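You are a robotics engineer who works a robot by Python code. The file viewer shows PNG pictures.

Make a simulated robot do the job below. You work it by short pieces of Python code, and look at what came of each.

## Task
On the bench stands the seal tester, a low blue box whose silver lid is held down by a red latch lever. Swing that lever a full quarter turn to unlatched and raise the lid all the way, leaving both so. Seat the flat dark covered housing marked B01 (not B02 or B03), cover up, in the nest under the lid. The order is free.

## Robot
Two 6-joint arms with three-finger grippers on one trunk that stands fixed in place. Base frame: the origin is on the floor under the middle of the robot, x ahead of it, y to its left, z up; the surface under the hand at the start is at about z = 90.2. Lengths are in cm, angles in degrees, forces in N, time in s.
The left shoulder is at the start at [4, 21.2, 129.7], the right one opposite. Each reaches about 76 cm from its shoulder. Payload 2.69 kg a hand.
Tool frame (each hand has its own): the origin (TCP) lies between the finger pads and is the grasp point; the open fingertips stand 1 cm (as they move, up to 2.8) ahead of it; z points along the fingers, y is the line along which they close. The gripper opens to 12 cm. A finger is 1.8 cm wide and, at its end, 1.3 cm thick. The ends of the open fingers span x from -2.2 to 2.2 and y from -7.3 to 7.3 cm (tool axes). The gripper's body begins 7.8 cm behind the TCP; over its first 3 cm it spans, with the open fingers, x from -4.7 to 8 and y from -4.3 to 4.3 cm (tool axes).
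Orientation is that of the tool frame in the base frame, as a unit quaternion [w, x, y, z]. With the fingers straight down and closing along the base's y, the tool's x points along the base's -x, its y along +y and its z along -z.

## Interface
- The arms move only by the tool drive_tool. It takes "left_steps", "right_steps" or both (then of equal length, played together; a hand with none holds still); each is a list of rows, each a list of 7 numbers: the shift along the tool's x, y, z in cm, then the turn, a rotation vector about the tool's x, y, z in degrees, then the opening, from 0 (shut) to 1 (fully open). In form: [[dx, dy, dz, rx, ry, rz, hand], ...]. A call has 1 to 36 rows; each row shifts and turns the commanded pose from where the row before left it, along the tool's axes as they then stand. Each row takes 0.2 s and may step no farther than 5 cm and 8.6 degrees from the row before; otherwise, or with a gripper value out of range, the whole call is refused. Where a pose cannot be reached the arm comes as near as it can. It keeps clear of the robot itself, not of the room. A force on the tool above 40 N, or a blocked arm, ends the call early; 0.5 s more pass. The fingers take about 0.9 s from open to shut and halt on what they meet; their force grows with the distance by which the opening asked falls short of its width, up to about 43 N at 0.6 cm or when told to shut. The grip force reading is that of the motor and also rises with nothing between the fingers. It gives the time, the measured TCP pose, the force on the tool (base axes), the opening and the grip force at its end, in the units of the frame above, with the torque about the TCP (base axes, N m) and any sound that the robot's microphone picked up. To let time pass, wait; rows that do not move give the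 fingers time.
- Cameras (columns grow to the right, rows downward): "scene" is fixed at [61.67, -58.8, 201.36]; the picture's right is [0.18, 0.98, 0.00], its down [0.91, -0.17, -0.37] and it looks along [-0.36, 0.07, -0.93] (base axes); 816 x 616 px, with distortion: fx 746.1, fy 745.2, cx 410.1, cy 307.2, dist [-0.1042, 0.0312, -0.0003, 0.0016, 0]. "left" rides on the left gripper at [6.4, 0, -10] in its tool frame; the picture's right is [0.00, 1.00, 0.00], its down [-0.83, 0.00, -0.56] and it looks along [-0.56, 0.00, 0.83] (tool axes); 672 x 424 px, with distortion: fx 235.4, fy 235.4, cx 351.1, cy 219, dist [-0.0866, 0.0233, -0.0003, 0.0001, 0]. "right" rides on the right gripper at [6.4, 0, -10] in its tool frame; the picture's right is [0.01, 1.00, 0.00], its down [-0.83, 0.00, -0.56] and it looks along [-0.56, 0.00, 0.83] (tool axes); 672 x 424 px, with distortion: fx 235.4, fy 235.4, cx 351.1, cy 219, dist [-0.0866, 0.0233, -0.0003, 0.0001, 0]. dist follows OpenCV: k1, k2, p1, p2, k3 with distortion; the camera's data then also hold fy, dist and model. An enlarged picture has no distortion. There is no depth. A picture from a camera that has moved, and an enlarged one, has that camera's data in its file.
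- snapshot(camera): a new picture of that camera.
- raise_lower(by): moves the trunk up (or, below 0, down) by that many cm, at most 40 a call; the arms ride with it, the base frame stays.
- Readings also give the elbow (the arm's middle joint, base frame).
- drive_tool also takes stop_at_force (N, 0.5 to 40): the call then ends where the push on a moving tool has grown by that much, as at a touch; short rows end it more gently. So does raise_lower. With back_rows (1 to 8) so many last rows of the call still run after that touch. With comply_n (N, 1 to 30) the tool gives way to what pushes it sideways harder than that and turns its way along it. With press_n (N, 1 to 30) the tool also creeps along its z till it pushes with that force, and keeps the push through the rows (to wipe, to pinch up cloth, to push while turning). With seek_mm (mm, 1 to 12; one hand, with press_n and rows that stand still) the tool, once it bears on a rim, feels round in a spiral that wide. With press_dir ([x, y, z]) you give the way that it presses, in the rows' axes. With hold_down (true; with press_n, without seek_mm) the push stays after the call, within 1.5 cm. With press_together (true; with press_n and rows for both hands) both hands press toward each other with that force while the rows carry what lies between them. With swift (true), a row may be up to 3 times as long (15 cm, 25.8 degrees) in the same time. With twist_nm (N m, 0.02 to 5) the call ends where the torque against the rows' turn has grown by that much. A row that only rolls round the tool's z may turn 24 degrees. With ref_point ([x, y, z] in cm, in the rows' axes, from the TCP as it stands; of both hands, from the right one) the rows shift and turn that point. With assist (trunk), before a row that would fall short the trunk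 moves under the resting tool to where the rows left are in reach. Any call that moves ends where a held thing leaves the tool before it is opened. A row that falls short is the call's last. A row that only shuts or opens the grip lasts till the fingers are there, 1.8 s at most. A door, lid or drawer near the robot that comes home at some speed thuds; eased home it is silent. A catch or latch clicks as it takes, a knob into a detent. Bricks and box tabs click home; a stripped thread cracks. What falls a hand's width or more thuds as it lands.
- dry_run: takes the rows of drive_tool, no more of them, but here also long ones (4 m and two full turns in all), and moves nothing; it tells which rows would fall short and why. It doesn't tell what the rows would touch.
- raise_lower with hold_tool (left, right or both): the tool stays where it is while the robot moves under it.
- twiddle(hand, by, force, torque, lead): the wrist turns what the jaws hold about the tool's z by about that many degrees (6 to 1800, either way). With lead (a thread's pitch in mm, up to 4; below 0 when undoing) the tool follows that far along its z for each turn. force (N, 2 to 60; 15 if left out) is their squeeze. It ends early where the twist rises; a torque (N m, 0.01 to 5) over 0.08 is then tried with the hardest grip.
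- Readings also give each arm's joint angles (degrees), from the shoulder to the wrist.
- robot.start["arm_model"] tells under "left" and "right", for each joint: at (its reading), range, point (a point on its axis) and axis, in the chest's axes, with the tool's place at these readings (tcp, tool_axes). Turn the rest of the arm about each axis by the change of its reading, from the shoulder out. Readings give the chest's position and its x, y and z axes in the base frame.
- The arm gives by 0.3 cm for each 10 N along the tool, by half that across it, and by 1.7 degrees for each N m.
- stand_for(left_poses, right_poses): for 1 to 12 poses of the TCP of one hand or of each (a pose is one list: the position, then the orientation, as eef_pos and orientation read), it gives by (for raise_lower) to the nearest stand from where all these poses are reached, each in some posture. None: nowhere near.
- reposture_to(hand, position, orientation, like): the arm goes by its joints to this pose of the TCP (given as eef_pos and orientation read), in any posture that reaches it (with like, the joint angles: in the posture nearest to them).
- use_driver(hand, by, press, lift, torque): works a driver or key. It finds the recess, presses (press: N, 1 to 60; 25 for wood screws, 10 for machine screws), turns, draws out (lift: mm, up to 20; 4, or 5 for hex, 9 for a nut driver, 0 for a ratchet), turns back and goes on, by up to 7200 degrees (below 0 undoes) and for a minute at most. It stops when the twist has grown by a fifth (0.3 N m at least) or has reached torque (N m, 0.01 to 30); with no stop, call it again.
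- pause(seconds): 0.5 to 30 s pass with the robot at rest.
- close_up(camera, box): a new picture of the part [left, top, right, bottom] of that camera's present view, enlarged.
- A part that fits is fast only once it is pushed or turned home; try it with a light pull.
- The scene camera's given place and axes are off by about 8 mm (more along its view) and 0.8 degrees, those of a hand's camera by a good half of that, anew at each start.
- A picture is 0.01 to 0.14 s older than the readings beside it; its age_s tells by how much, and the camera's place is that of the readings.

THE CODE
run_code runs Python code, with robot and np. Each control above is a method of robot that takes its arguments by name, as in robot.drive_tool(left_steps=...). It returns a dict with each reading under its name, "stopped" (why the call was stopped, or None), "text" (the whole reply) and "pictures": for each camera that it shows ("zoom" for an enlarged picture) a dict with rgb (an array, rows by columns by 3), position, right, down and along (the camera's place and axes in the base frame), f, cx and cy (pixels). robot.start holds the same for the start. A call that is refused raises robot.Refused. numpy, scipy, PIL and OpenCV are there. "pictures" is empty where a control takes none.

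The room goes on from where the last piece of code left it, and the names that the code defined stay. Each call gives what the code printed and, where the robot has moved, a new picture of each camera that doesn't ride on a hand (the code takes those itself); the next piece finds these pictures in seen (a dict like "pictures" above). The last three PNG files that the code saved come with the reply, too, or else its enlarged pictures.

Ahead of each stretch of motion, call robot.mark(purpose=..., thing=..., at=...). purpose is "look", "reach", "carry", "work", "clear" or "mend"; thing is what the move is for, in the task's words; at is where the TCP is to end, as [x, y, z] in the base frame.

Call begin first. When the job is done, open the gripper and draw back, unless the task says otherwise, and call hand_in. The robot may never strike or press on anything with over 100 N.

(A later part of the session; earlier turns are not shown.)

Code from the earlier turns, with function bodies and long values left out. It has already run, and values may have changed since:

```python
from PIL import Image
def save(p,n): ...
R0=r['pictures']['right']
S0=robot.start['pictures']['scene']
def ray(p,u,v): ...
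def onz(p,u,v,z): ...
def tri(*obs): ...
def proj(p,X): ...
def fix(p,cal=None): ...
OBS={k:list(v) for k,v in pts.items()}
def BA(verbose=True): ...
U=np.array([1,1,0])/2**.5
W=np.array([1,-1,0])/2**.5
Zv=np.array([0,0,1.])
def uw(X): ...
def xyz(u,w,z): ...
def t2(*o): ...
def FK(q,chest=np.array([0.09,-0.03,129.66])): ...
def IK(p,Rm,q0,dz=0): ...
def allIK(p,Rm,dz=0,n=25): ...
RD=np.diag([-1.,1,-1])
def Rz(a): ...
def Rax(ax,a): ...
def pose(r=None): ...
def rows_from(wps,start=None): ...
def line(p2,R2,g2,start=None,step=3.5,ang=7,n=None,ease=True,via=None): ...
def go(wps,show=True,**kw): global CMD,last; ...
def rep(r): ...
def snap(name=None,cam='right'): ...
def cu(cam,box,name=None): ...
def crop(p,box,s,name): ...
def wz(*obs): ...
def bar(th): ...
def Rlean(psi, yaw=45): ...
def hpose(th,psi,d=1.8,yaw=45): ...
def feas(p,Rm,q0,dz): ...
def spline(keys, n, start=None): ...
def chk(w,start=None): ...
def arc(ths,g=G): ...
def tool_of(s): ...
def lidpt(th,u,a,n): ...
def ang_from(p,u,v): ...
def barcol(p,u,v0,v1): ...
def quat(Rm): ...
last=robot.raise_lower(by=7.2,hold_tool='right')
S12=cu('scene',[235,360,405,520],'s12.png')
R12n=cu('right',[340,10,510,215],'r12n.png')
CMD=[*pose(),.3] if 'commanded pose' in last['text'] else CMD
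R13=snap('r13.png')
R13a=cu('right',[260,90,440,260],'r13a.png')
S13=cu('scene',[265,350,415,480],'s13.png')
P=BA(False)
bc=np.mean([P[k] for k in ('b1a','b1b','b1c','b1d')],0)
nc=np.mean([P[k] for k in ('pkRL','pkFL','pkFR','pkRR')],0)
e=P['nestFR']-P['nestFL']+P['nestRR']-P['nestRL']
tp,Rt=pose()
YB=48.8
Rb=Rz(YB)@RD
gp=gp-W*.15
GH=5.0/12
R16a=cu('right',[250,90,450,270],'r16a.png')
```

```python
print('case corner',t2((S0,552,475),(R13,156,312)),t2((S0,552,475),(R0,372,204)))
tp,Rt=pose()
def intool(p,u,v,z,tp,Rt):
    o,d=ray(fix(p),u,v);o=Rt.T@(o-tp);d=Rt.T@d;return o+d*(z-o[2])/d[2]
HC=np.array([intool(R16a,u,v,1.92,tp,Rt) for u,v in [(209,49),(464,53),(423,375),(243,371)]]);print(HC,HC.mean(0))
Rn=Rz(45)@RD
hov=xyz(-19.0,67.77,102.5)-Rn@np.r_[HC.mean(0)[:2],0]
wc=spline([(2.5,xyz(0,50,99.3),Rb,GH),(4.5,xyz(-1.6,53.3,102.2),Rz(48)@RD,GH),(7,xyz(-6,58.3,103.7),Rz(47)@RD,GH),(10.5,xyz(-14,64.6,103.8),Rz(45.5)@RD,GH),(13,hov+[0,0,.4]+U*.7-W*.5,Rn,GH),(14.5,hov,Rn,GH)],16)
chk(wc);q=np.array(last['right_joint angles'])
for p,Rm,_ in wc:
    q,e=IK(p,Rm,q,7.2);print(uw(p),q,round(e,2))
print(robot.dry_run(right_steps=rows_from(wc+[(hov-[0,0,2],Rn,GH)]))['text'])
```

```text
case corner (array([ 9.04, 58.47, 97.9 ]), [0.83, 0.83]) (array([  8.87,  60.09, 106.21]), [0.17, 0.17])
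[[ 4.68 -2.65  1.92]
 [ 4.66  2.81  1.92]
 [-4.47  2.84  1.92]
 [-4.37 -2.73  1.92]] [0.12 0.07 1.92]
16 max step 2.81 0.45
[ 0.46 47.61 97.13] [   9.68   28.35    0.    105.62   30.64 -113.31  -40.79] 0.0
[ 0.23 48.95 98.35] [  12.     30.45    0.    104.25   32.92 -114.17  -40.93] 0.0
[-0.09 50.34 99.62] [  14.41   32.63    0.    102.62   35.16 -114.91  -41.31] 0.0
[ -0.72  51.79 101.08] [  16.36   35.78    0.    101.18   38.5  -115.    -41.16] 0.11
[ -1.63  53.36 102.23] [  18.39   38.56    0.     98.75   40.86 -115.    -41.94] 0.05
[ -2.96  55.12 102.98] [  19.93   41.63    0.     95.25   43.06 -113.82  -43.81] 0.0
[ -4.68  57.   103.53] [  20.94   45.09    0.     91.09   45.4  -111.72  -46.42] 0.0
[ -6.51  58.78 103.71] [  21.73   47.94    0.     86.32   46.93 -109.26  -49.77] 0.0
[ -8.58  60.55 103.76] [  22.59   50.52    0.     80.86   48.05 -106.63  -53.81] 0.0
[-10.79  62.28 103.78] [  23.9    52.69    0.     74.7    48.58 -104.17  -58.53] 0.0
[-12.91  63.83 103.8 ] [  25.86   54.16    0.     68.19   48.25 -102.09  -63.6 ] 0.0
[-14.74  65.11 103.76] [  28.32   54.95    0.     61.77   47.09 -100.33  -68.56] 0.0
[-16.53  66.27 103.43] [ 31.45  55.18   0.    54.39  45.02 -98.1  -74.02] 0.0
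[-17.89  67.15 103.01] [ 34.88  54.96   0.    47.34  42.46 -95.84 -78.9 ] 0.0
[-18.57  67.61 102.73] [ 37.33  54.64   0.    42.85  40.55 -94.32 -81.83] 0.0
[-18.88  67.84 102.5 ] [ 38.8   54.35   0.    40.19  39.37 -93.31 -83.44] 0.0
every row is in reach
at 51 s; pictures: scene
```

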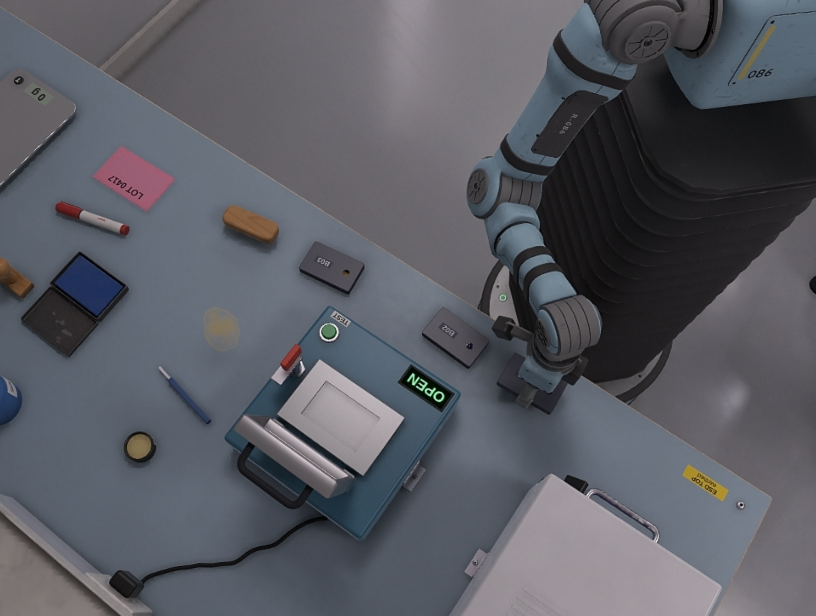

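```python
wc=spline([(2.5,xyz(0,50,99.3),Rlean(88,YB),GH),(4.5,xyz(-1.6,53.3,102.2),Rlean(87,48),GH),(7,xyz(-6,58.3,103.7),Rlean(88,47),GH),(10.5,xyz(-14,64.6,103.8),Rz(45.5)@RD,GH),(13,hov+[0,0,.4]+U*.7-W*.5,Rn,GH),(14.5,hov,Rn,GH)],16)
d=robot.dry_run(right_steps=rows_from(wc))['text'];print(d)
if 'every row' in d:
    robot.mark(purpose='carry',thing='covered housing B01',at=list(map(float,hov-[0,0,1.7])))
    go(wc)
    R17=snap('r17.png');R17a=cu('right',[250,70,450,270],'r17a.png');S17=cu('scene',[285,355,415,480],'s17.png')
```

```text
every row is in reach
stopped None t 54.3 pos [ 34.7  -61.63 102.42] uw [-19.04  68.12 102.42] x [-1. -0. -0.] z [ 0.  0. -1.] yaw 44.9
 F [0.3, -1.4, -1.0] M [-0.03, -0.02, -0.03] open 5.6 gf 42.1 q [40.1, 54.0, 0.0, 38.5, 38.4, -92.5, -84.3] chest [-0.04, -0.07, 136.87]
["right joints allow a turn about the tool's z of: [250.0, -80.0]"]
at 54 s; pictures: scene, r17.png, r17a.png, s17.png
```

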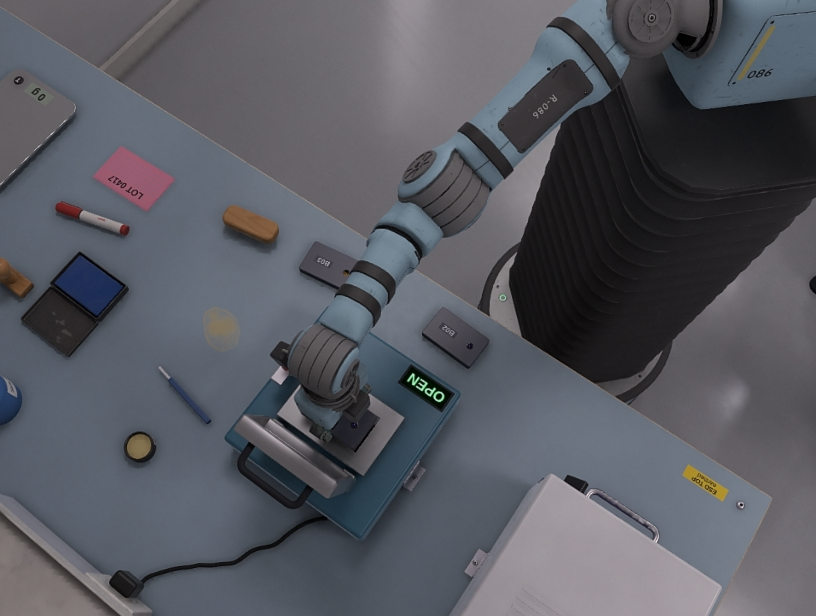

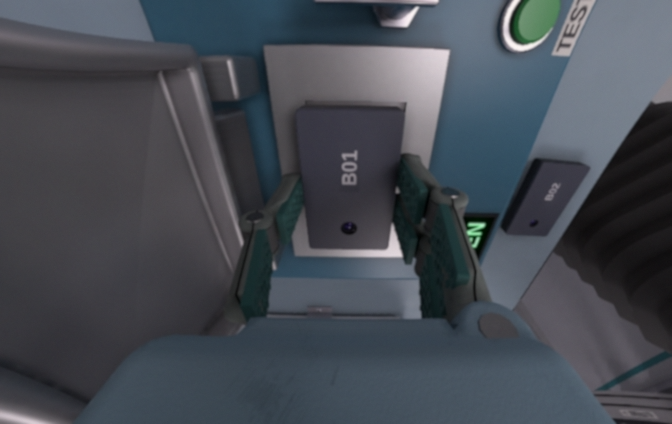

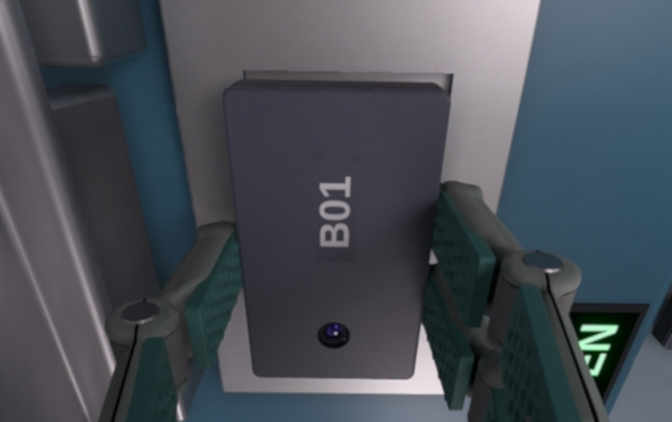

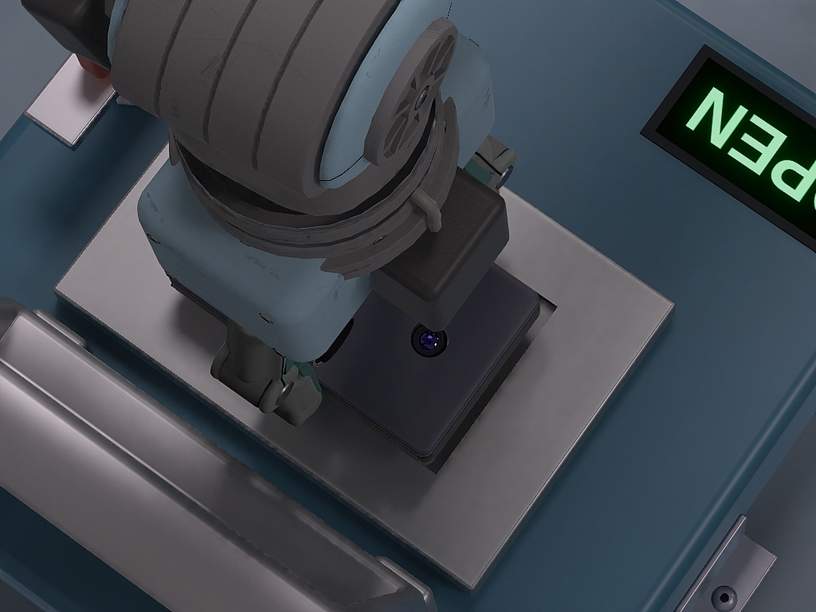

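```python
tp,Rt=pose()
zn=tp[2]-98.1
pk=np.array([intool(R17a,u,v,zn,tp,Rt) for u,v in [(243,70),(453,73)]]);print('pocket near corners',pk,pk.mean(0))
pl=np.array([intool(R17,u,v,zn,tp,Rt) for u,v in [(264,45),(449,49),(294,256)]]);print('plate',pl)
H2=np.array([intool(R17a,u,v,1.92,tp,Rt) for u,v in [(222,88),(451,91),(414,379),(253,377)]]);print('housing',H2,H2.mean(0))
print('bottom edge',[intool(R17a,u,v,3.1,tp,Rt) for u,v in [(232,80),(444,83)]])
zt=tp[2]-1.92
print('scene housing',[uw(onz(fix(S17),u,v,zt)) for u,v in [(540,296),(427,456)]],'pocket',[uw(onz(fix(S17),u,v,98.1)) for u,v in [(557,307),(437,473)]])
print(uw(CMD[0]),uw(tp))
```

```text
pocket near corners [[ 4.56 -2.58  4.32]
 [ 4.57  3.36  4.32]] [4.56 0.39 4.32]
plate [[ 7.33 -4.58  4.32]
 [ 7.31  5.34  4.32]
 [-7.74 -4.68  4.32]]
housing [[ 4.45 -2.71  1.92]
 [ 4.46  2.84  1.92]
 [-4.77  2.89  1.92]
 [-4.75 -2.74  1.92]] [-0.15  0.07  1.92]
bottom edge [array([ 4.47, -2.68,  3.1 ]), array([4.47, 2.89, 3.1 ])]
scene housing [array([-14.45,  65.33, 100.5 ]), array([-14.38,  70.79, 100.5 ])] pocket [array([-14.26,  64.86,  98.1 ]), array([-14.25,  70.7 ,  98.1 ])]
[-18.88  67.84 102.5 ] [-19.04  68.12 102.42]
at 54 s; pictures: none, as the robot has not moved
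```

```python
p1=CMD[0]-W*.31+U*.03
robot.mark(purpose='carry',thing='covered housing B01',at=list(map(float,p1-[0,0,1.7])))
go([(p1-[0,0,.4],Rn,GH),(p1-[0,0,.8],Rn,GH),(p1-[0,0,.95],Rn,GH)],stop_at_force=5)
R18a=cu('right',[250,70,450,270],'r18a.png');S18=cu('scene',[285,355,415,480],'s18.png')
```

```text
stopped None t 55.2 pos [ 34.59 -61.43 101.47] uw [-18.98  67.9  101.47] x [-1.  0. -0.] z [ 0.    0.01 -1.  ] yaw 45.1
 F [-0.6, 0.6, -0.6] M [-0.02, -0.02, 0.0] open 5.6 gf 41.0 q [38.6, 53.5, 0.0, 38.7, 38.9, -91.1, -84.0] chest [-0.02, -0.08, 136.87]
["right joints allow a turn about the tool's z of: [250.0, -80.0]"]
at 55 s; pictures: scene, r18a.png, s18.png
```

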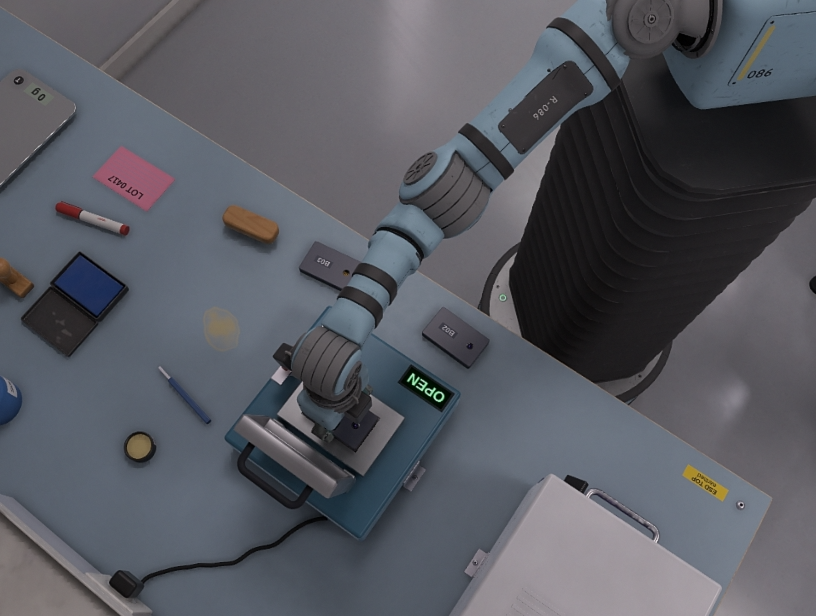

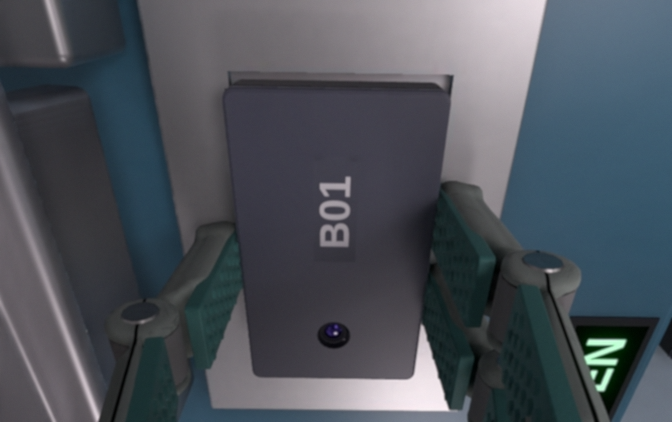

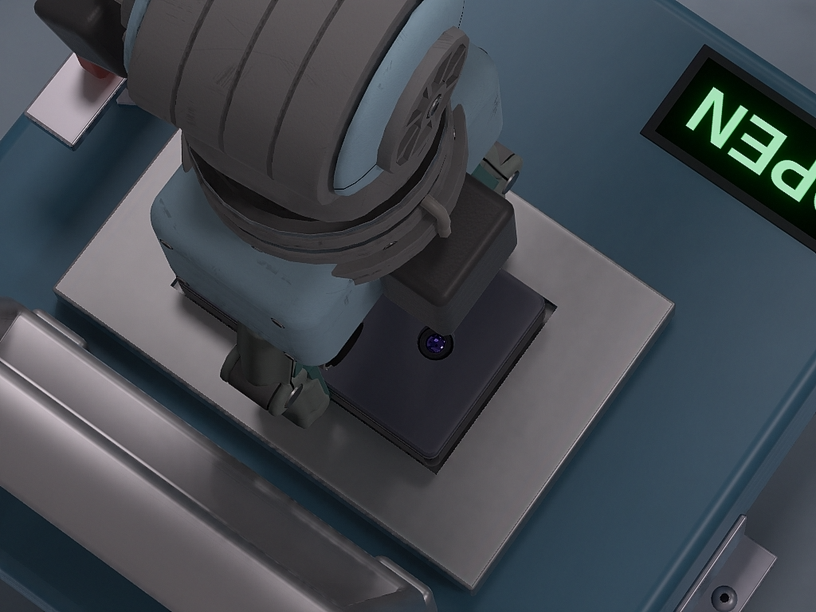

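```python
p1=CMD[0]-W*.06
robot.mark(purpose='carry',thing='covered housing B01',at=list(map(float,p1-[0,0,.8])))
go([(p1-[0,0,a],Rn,GH) for a in (.15,.3,.45,.6,.7,.8,.9,1.0,1.1,1.2,1.3)],stop_at_force=5)
R19a=cu('right',[250,70,450,270],'r19a.png');S19=cu('scene',[285,355,415,480],'s19.png')
```

```text
stopped stopped in row 5 (right hand): the force on the tool changed by as much as was asked; the commanded pose now lies on the row's line, as far along as the tool got t 56.8 pos [ 34.57 -61.24 101.16] uw [-18.86  67.75 101.16] x [-1.  0. -0.] z [ 0.  0. -1.] yaw 45.0
 F [0.5, -0.1, 0.9] M [-0.02, 0.05, -0.02] open 5.6 gf 41.8 q [38.7, 53.3, 0.0, 37.9, 38.8, -90.8, -84.2] chest [-0.04, -0.04, 136.87]
["right joints allow a turn about the tool's z of: [250.0, -80.0]", "stopped in row 5 (right hand): the force on the tool changed by as much as was asked; the commanded pose now lies on the row's line, as far along as the tool got"]
at 57 s; pictures: scene, r19a.png, s19.png
```

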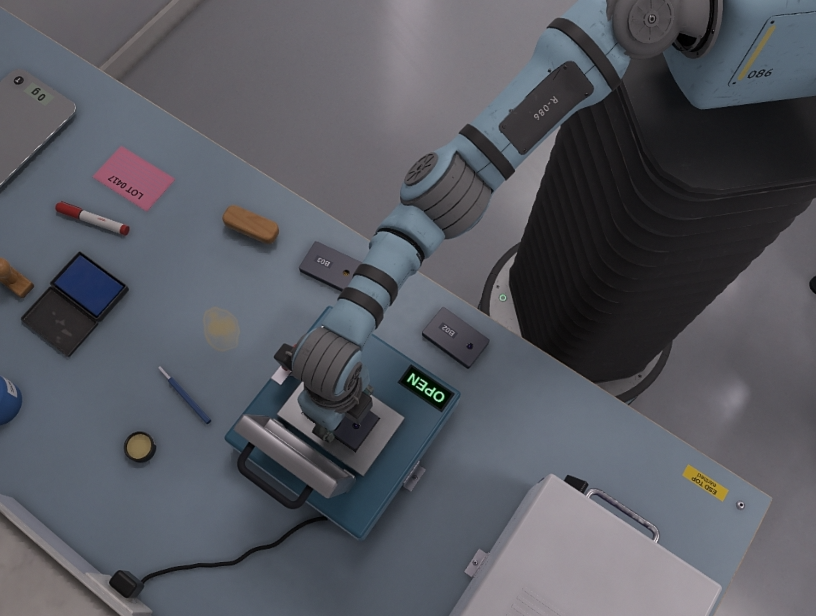

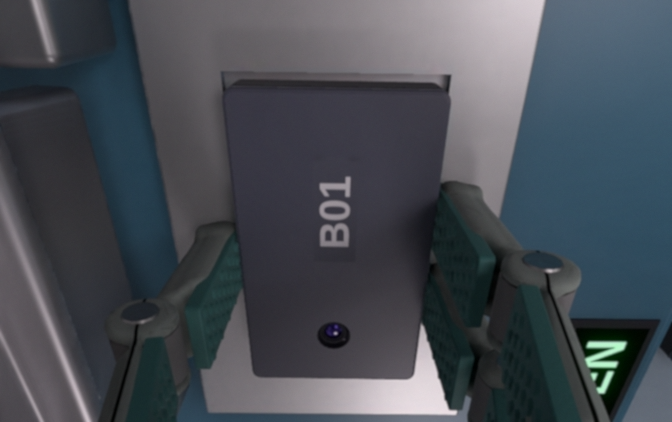

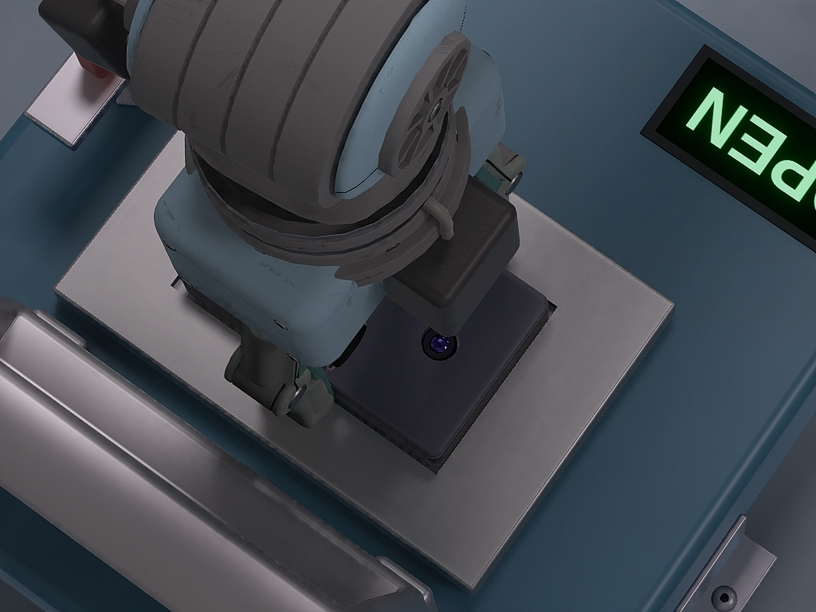

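```python
def enh(p,name,g=.6):
    a=np.asarray(p['rgb']).astype(float)/255;a=np.clip(a/np.percentile(a,98),0,1)**g;Image.fromarray((a*255).astype(np.uint8)).save(name)
Sa=cu('scene',[335,408,395,458]);enh(Sa,'sa.png')
Sb=cu('scene',[288,395,338,435]);enh(Sb,'sb.png')
Ra=cu('right',[288,85,414,135]);enh(Ra,'ra.png')
print(uw(CMD[0]))
```

```text
[-18.86  67.75 101.16]
at 57 s; pictures: sa.png, sb.png, ra.png
```

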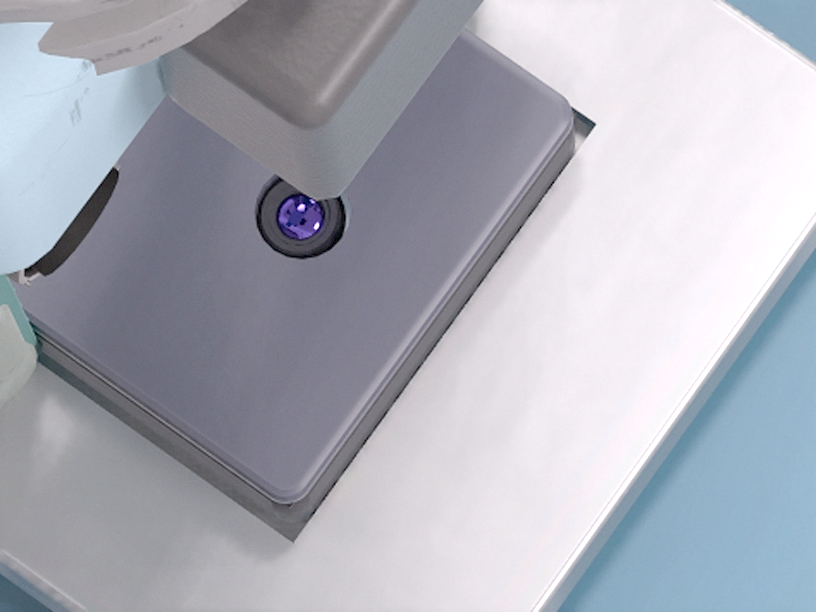

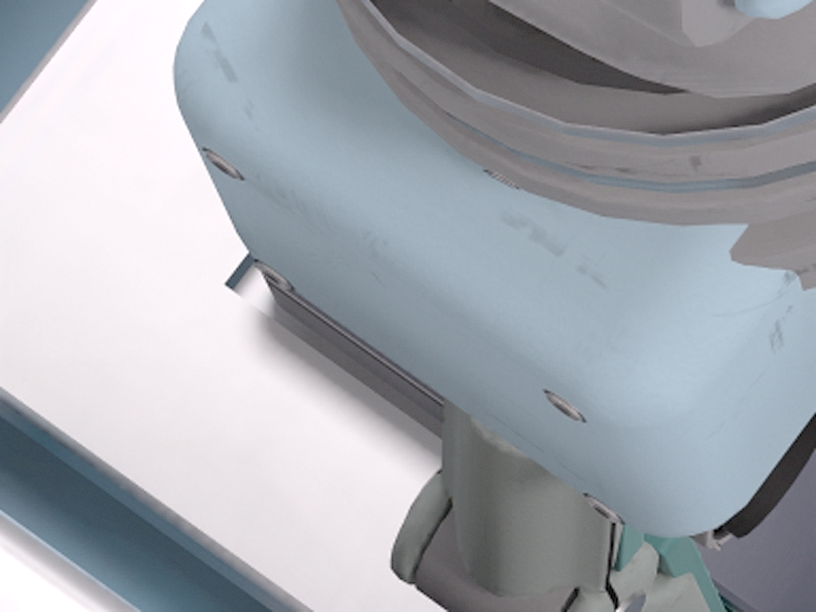

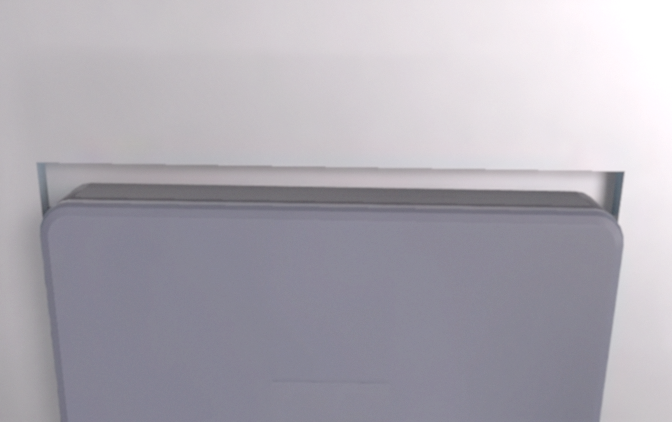

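```python
def edge(p,a,b,n=25,half=7):
    from scipy.ndimage import map_coordinates,gaussian_filter
    g=gaussian_filter(np.asarray(p['rgb']).astype(float).mean(2),.8);a=np.array(a,float);b=np.array(b,float);t=(b-a)/np.linalg.norm(b-a);nn=np.array([-t[1],t[0]]);s=np.arange(-half,half+.01,.1);out=[]
    for f in np.linspace(0,1,n):
        c=a+(b-a)*f;pp=c+np.outer(s,nn);v=map_coordinates(g,[pp[:,1],pp[:,0]],order=3);out.append(pp[np.argmax(np.abs(np.gradient(v)))])
    return np.array(out)
def onplane(p,E,z): return np.array([uw(onz(fix(p),u,v,z)) for u,v in E])
# pocket in scene
c=[uw(onz(fix(p),u,v,98.1)) for p,u,v in [(Sa,596,125),(Sa,294,542),(Sb,225,285),(S13,345,143)]];print('pocket',np.array(c))
# housing top in scene (now)
for z in (99.0,99.4): print(z,'housing',[uw(onz(fix(Sa),u,v,z)) for u,v in [(520,64),(150,410),(430,322),(300,216)]])
tp,Rt=pose()
for z in (2.4,2.6,2.8,3.0,3.2): 
    a,b=[intool(Ra,u,v,z,tp,Rt) for u,v in [(36.5,162),(624.5,171.5)]];print('rim z',z,b[1]-a[1],a[0])
for z in (2.8,3.0,3.2,3.4,3.6): 
    a,b=[intool(Ra,u,v,z,tp,Rt) for u,v in [(46,165),(612,174)]];print('floor z',z,b[1]-a[1])
for z in (1.6,1.8,2.0,2.2): 
    a,b=[intool(Ra,u,v,z,tp,Rt) for u,v in [(48,300),(617,300)]];print('top z',z,b[1]-a[1],intool(Ra,330,203,z,tp,Rt)[0],intool(R19a,333,378.5,z,tp,Rt)[0])
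print('bottom edge',[intool(Ra,330,187,z,tp,Rt)[0].round(2) for z in (2.8,3,3.2,3.4)])
print('lens',t2((Sa,300,216),(R19a,334,334)),'pkRL',t2((Sb,225,285),(Ra,36.5,162)))
```

```text
pocket [[-14.24  64.86  98.1 ]
 [-14.24  70.73  98.1 ]
 [-23.75  70.74  98.1 ]
 [-23.78  64.87  98.1 ]]
99.0 housing [array([-15.23,  64.94,  99.  ]), array([-16.31,  70.58,  99.  ]), array([-14.32,  67.95,  99.  ]), array([-16.25,  67.82,  99.  ])]
99.4 housing [array([-15.16,  65.02,  99.4 ]), array([-16.24,  70.63,  99.4 ]), array([-14.25,  68.02,  99.4 ]), array([-16.17,  67.88,  99.4 ])]
rim z 2.4 5.672356456810685 4.85001470773161
rim z 2.6 5.75910673768972 4.826388224383997
rim z 2.8 5.845857018568755 4.8027617410363845
rim z 3.0 5.932607299447792 4.779135257688772
rim z 3.2 6.019357580326828 4.755508774341158
floor z 2.8 5.633394614288431
floor z 3.0 5.716992034399745
floor z 3.2 5.80058945451106
floor z 3.4 5.884186874622374
floor z 3.6 5.967784294733688
top z 1.6 5.450739648206747 4.639784569375389 -4.344897186975694
top z 1.8 5.539532445285303 4.611193921542315 -4.519848709753428
top z 2.0 5.628325242363861 4.582603273709243 -4.694800232531162
top z 2.2 5.717118039442417 4.554012625876169 -4.869751755308898
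bottom edge [np.float64(4.61), np.float64(4.59), np.float64(4.56), np.float64(4.53)]
lens (array([-16.18,  67.78,  99.28]), [0.08, 0.08]) pkRL (array([-23.68,  70.72,  98.21]), [0.06, 0.06])
at 57 s; pictures: none, as the robot has not moved
```

```python
p1=CMD[0].copy()
robot.mark(purpose='carry',thing='covered housing B01',at=list(map(float,p1-U*.14+[0,0,-.1])))
go([(p1-U*.08,Rn,GH),(p1-U*.14,Rn,GH),(p1-U*.14-Zv*.08,Rn,GH),(p1-U*.14-Zv*.16,Rn,GH),(p1-U*.14-Zv*.24,Rn,GH),(p1-U*.14-Zv*.32,Rn,GH)],stop_at_force=4)
Sa2=cu('scene',[335,408,395,458]);enh(Sa2,'sa.png')
Ra2=cu('right',[288,85,414,135]);enh(Ra2,'ra.png')
```

```text
stopped stopped in row 6 (right hand): the force on the tool changed by as much as was asked; the commanded pose now lies on the row's line, as far along as the tool got t 58.5 pos [ 34.48 -61.35 101.1 ] uw [-19.    67.76 101.1 ] x [-1.  0. -0.] z [ 0.  0. -1.] yaw 45.0
 F [0.7, -0.6, 1.1] M [0.01, 0.03, -0.01] open 5.6 gf 41.4 q [38.5, 53.5, 0.0, 37.9, 39.0, -90.7, -84.3] chest [-0.04, -0.05, 136.87]
["right joints allow a turn about the tool's z of: [250.0, -80.0]", "stopped in row 6 (right hand): the force on the tool changed by as much as was asked; the commanded pose now lies on the row's line, as far along as the tool got"]
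at 58 s; pictures: scene, sa.png, ra.png
```

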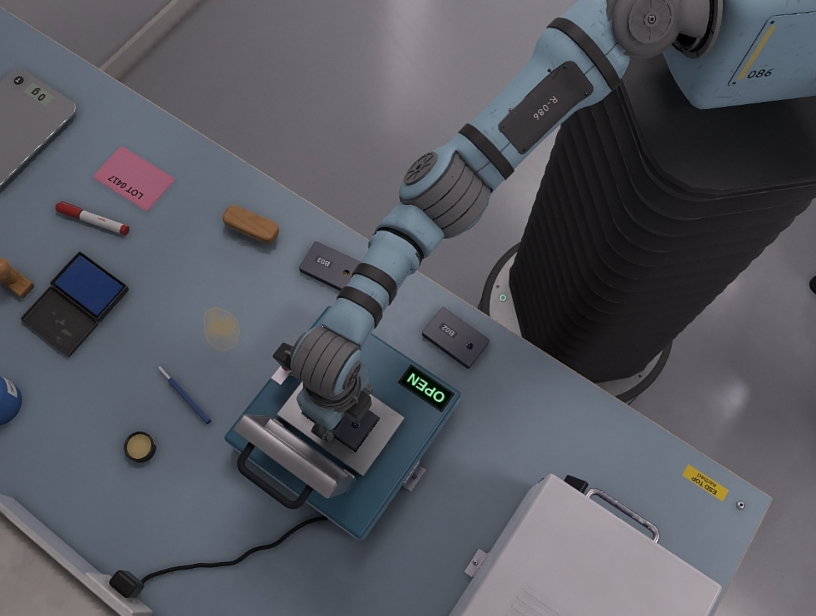

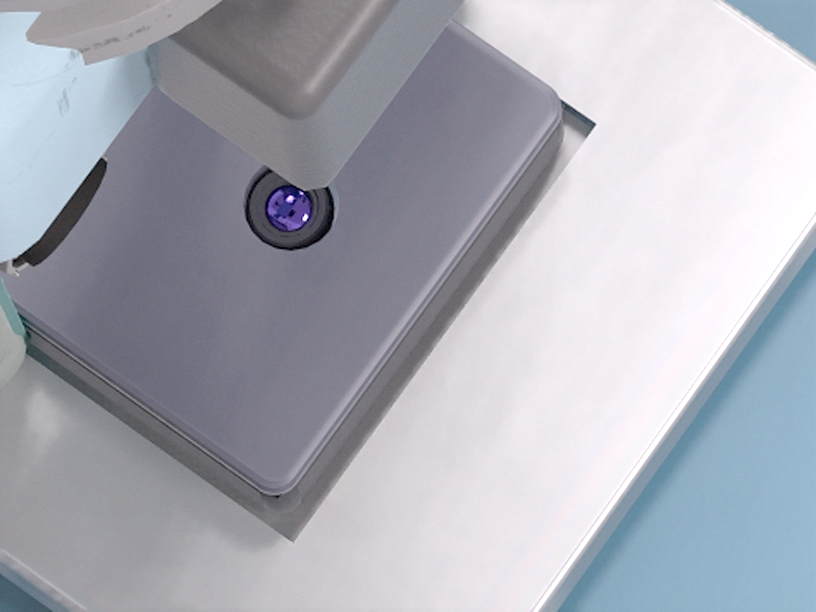

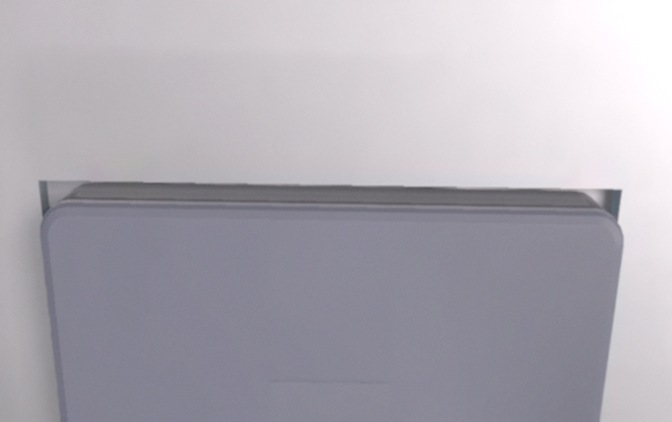

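```python
p1=CMD[0].copy()
robot.mark(purpose='clear',thing='covered housing B01',at=list(map(float,p1+[0,0,.05])))
go([(p1+U*.04+Zv*.03,Rn,5.7/12),(p1+U*.04+Zv*.03,Rn,6.6/12)])
Sa3=cu('scene',[335,408,395,458]);enh(Sa3,'sa.png')
Ra3=cu('right',[288,85,414,135]);enh(Ra3,'ra.png')
R20a=cu('right',[250,70,450,270],'r20a.png')
```

```text
stopped None t 58.9 pos [ 34.46 -61.23 101.05] uw [-18.93  67.66 101.05] x [-1.  0.  0.] z [-0. -0. -1.] yaw 45.0
 F [-0.4, 0.4, 0.6] M [-0.01, 0.01, -0.02] open 6.61 gf 0.0 q [38.9, 53.2, 0.0, 37.6, 38.3, -91.0, -84.4] chest [-0.05, -0.08, 136.87]
["right joints allow a turn about the tool's z of: [250.0, -80.0]"]
at 59 s; pictures: scene, sa.png, ra.png, r20a.png
```

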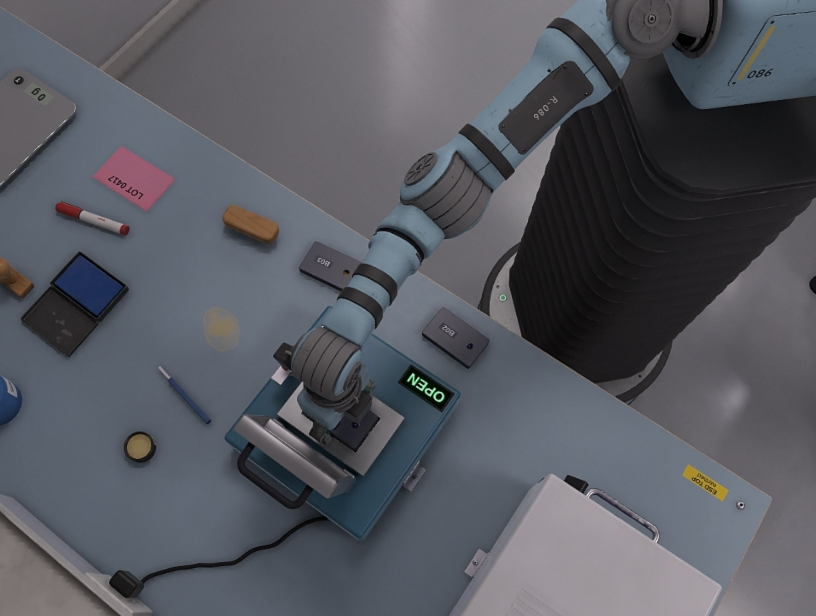

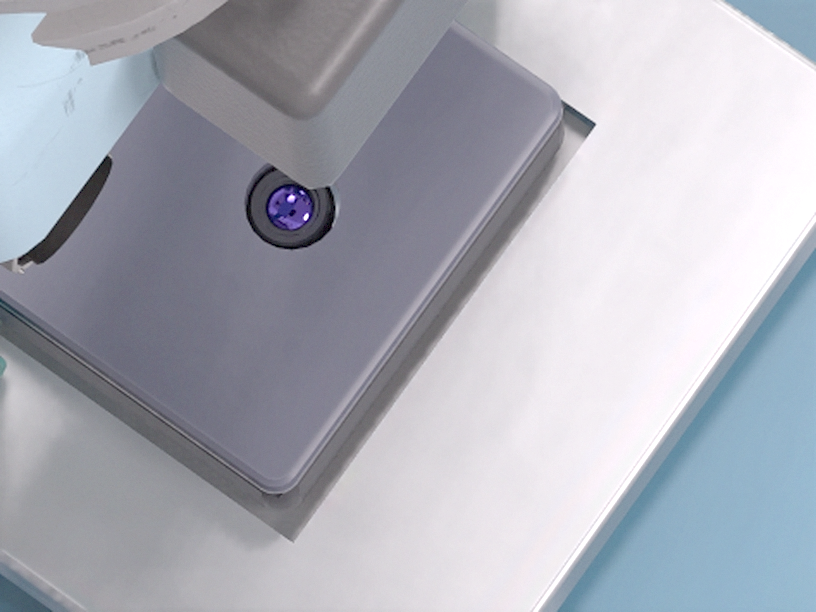

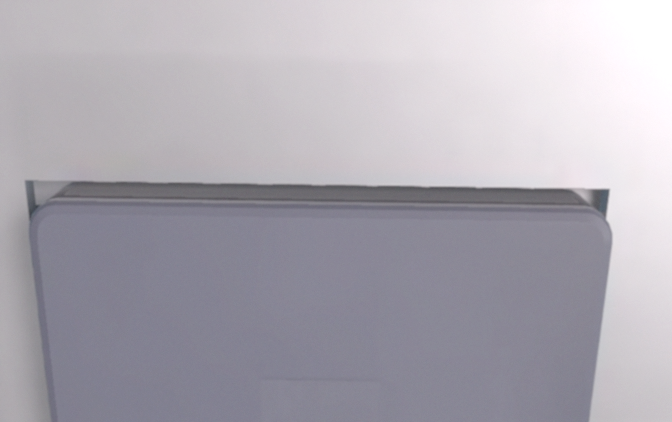

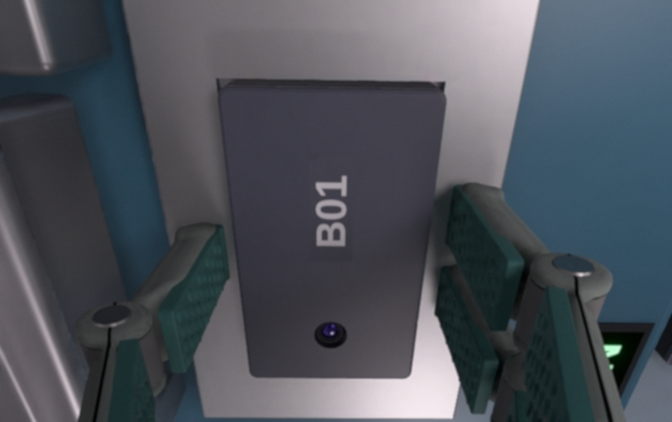

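```python
p1=CMD[0].copy()
wr=spline([(2,p1+Zv*2,Rn,6.6/12),(4.5,p1+Zv*7-W*1.3,Rlean(88),.65),(8,xyz(-18.5,64,115),Rlean(83),1),(9.5,xyz(-18.5,63.6,116.5),Rlean(82),1)],10)
chk(wr);q=np.array(last['right_joint angles']);em=0
for p,Rm,_ in wr:
    q,e=IK(p,Rm,q,7.2);em=max(em,e)
print(q,em)
d=robot.dry_run(right_steps=rows_from(wr))['text'];print(d)
if 'every row' in d and em<.3:
    robot.mark(purpose='clear',thing='seal tester',at=list(map(float,wr[-1][0])))
    go(wr)
    R21=snap();R21a=cu('right',[240,50,440,220],'r21a.png');S21=cu('scene',[235,360,405,520]);S22=cu('scene',[225,320,435,520],'s22.png')
    v,wd=barcol(S21,200,440,540);print('lid',v,ang_from(S21,200,v))
```

```text
10 max step 2.18 1.57
[  3.26  90.     0.    83.47  84.75 -87.8  -51.54] 0.3116796505008361
right hand would fall short: row 10 (row 10: the arm can't take that pose from this posture; short by 0.8 cm and 1.0 degrees; the last pose is in reach with the trunk moved by -5.0 cm; with assist the robot looks for a place from which the rows are in reach)
at 59 s; pictures: scene
```

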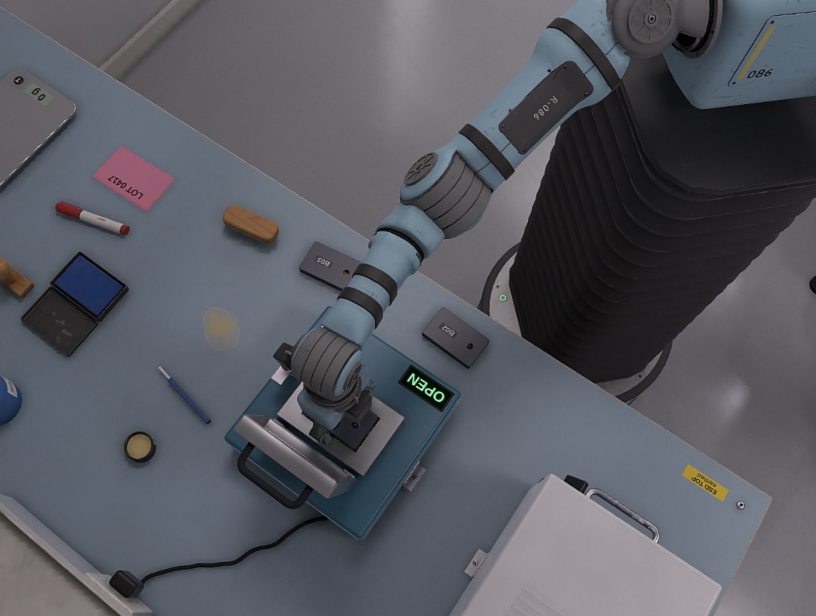

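```python
wr=spline([(2,p1+Zv*2,Rn,6.6/12),(4.5,p1+Zv*7-W*1.3+U*.3,Rlean(88.5),.65),(8,xyz(-16.5,64,115),Rlean(85),1),(9.5,xyz(-16,63.6,116.5),Rlean(84),1)],10)
chk(wr);q=np.array(last['right_joint angles']);em=0
for p,Rm,_ in wr:
    q,e=IK(p,Rm,q,7.2);em=max(em,e)
print(q,em)
d=robot.dry_run(right_steps=rows_from(wr))['text'];print(d)
if 'every row' in d and em<.3:
    robot.mark(purpose='clear',thing='seal tester',at=list(map(float,wr[-1][0])))
    go(wr)
    R21=snap();R21a=cu('right',[260,30,420,190],'r21a.png');S21=cu('scene',[235,360,405,520]);S22=cu('scene',[225,320,435,520],'s22.png');S23=cu('scene',[290,370,395,460]);enh(S23,'s23.png')
    v,wd=barcol(S21,200,440,540);print('lid',v,ang_from(S21,200,v))
```

```text
10 max step 2.28 1.05
[  24.06   73.36    0.     83.17   66.75 -107.18  -53.34] 9.407052289425248e-12
every row is in reach
stopped None t 61.4 pos [ 33.68 -56.33 116.45] uw [-16.02  63.65 116.45] x [-1. -0. -0.] z [ 0.    0.1  -0.99] yaw 44.8
 F [0.3, 0.1, -0.4] M [-0.04, -0.01, 0.0] open 11.94 gf 0.1 q [25.3, 72.6, 0.0, 82.5, 65.8, -108.3, -53.8] chest [-0.04, -0.05, 136.87]
["right joints allow a turn about the tool's z of: [220.0, -110.0]"]
lid 481.5 105.99999999999795
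at 61 s; pictures: scene, r21a.png, s22.png, s23.png
```

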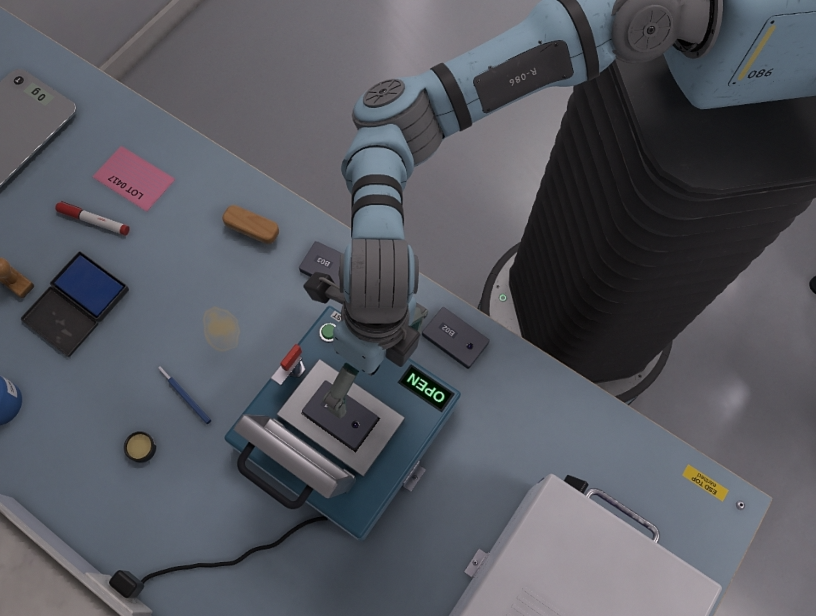

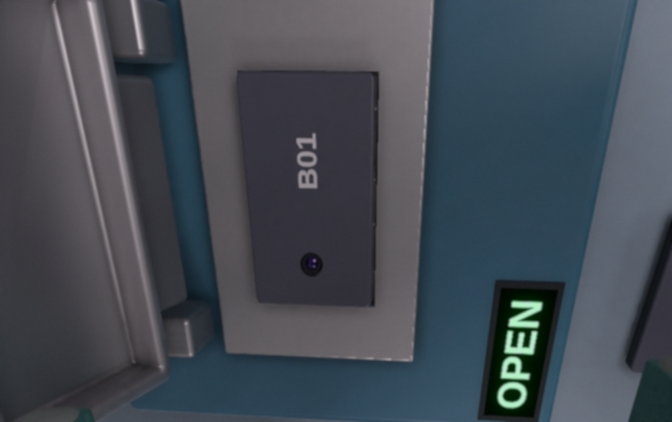

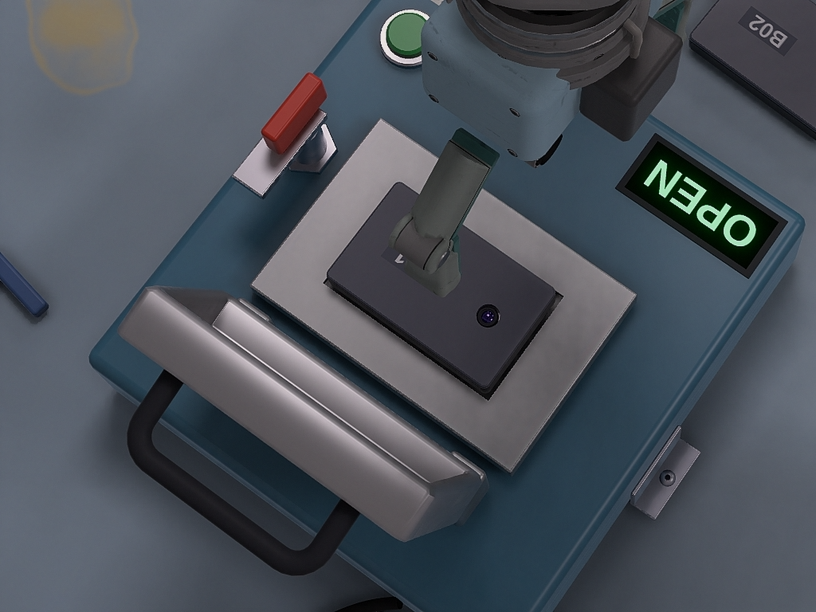

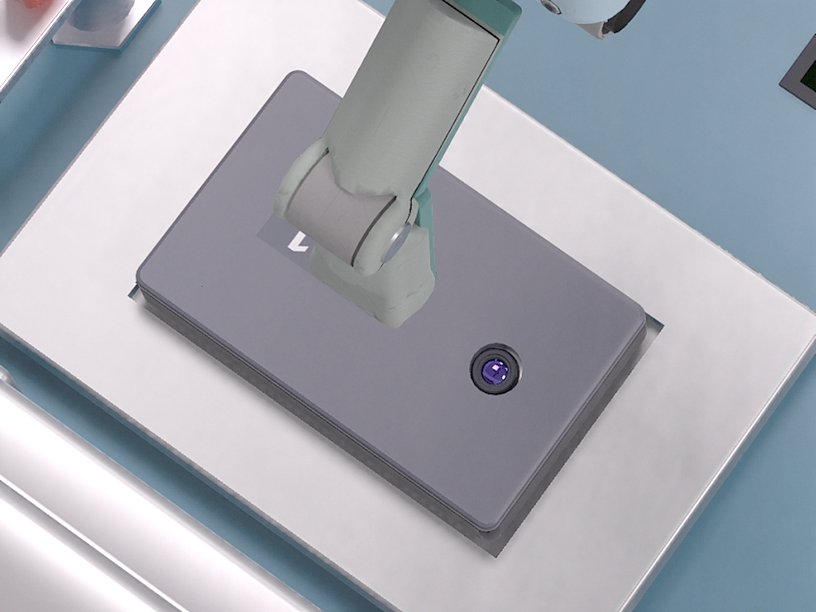

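```python
SL=cu('scene',[262,338,322,392],'sl.png')
a=onplane(S22,edge(S22,(268,190),(292,160),half=3),101.3);e=np.polyfit(a[:,1],a[:,0],1)[0];print('lever edge off the quarter turn (deg)',np.degrees(np.arctan(e)))
a=onplane(S22,edge(S22,(262,271),(370,134),half=3),98.1);e=np.polyfit(a[:,1],a[:,0],1)[0];print('plate edge (deg)',np.degrees(np.arctan(e)))
for n,o in {'RL':((S23,134,278),(R20a,218,88)),'FL':((S23,296,67),(R20a,446,91)),'FR':((S23,649,312),(R20a,411,378)),'RR':((S23,491,533),(R20a,250,377)),'lens':((S23,495,369),(R20a,330,334))}.items(): print(n,t2(*o))
Sn=snap(cam='scene');df=np.abs(np.asarray(Sn['rgb']).astype(int)-np.asarray(S0['rgb']).astype(int)).max(2);Image.fromarray(np.clip(df*4,0,255).astype(np.uint8)).save('df.png')
```

```text
lever edge off the quarter turn (deg) -0.3257678126929804
plate edge (deg) 0.035602716099891824
RL (array([-23.63,  70.51,  99.12]), [0.01, 0.01])
FL (array([-23.63,  65.01,  99.11]), [0.02, 0.02])
FR (array([-14.52,  65.  ,  99.08]), [0.01, 0.01])
RR (array([-14.5 ,  70.55,  99.05]), [0.03, 0.03])
lens (array([-16.41,  67.8 ,  99.13]), [0.02, 0.02])
at 61 s; pictures: sl.png, df.png
```

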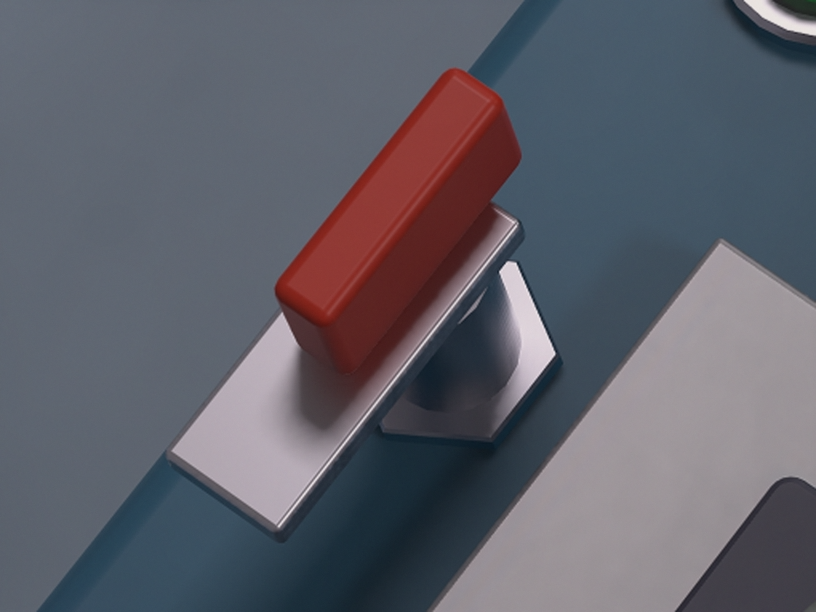

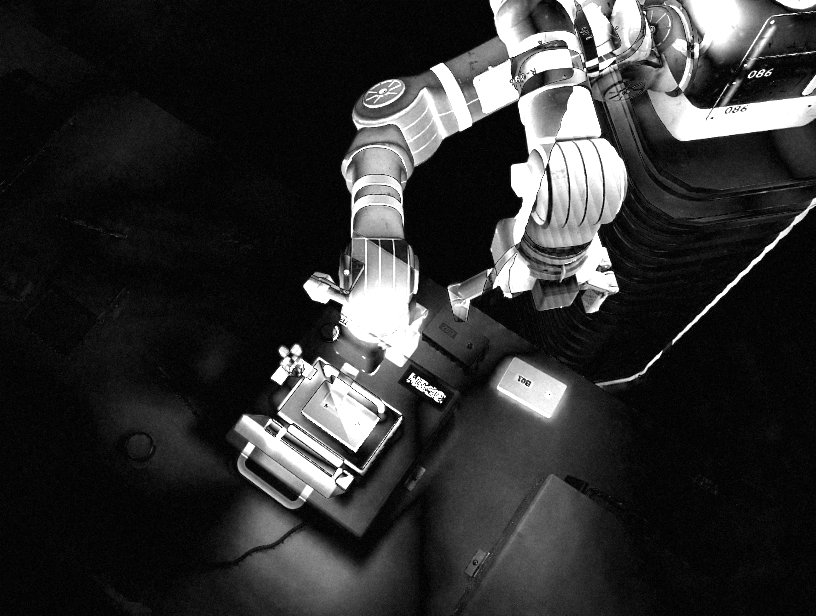

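Request:
hand_in()

```text
Handed in.
```

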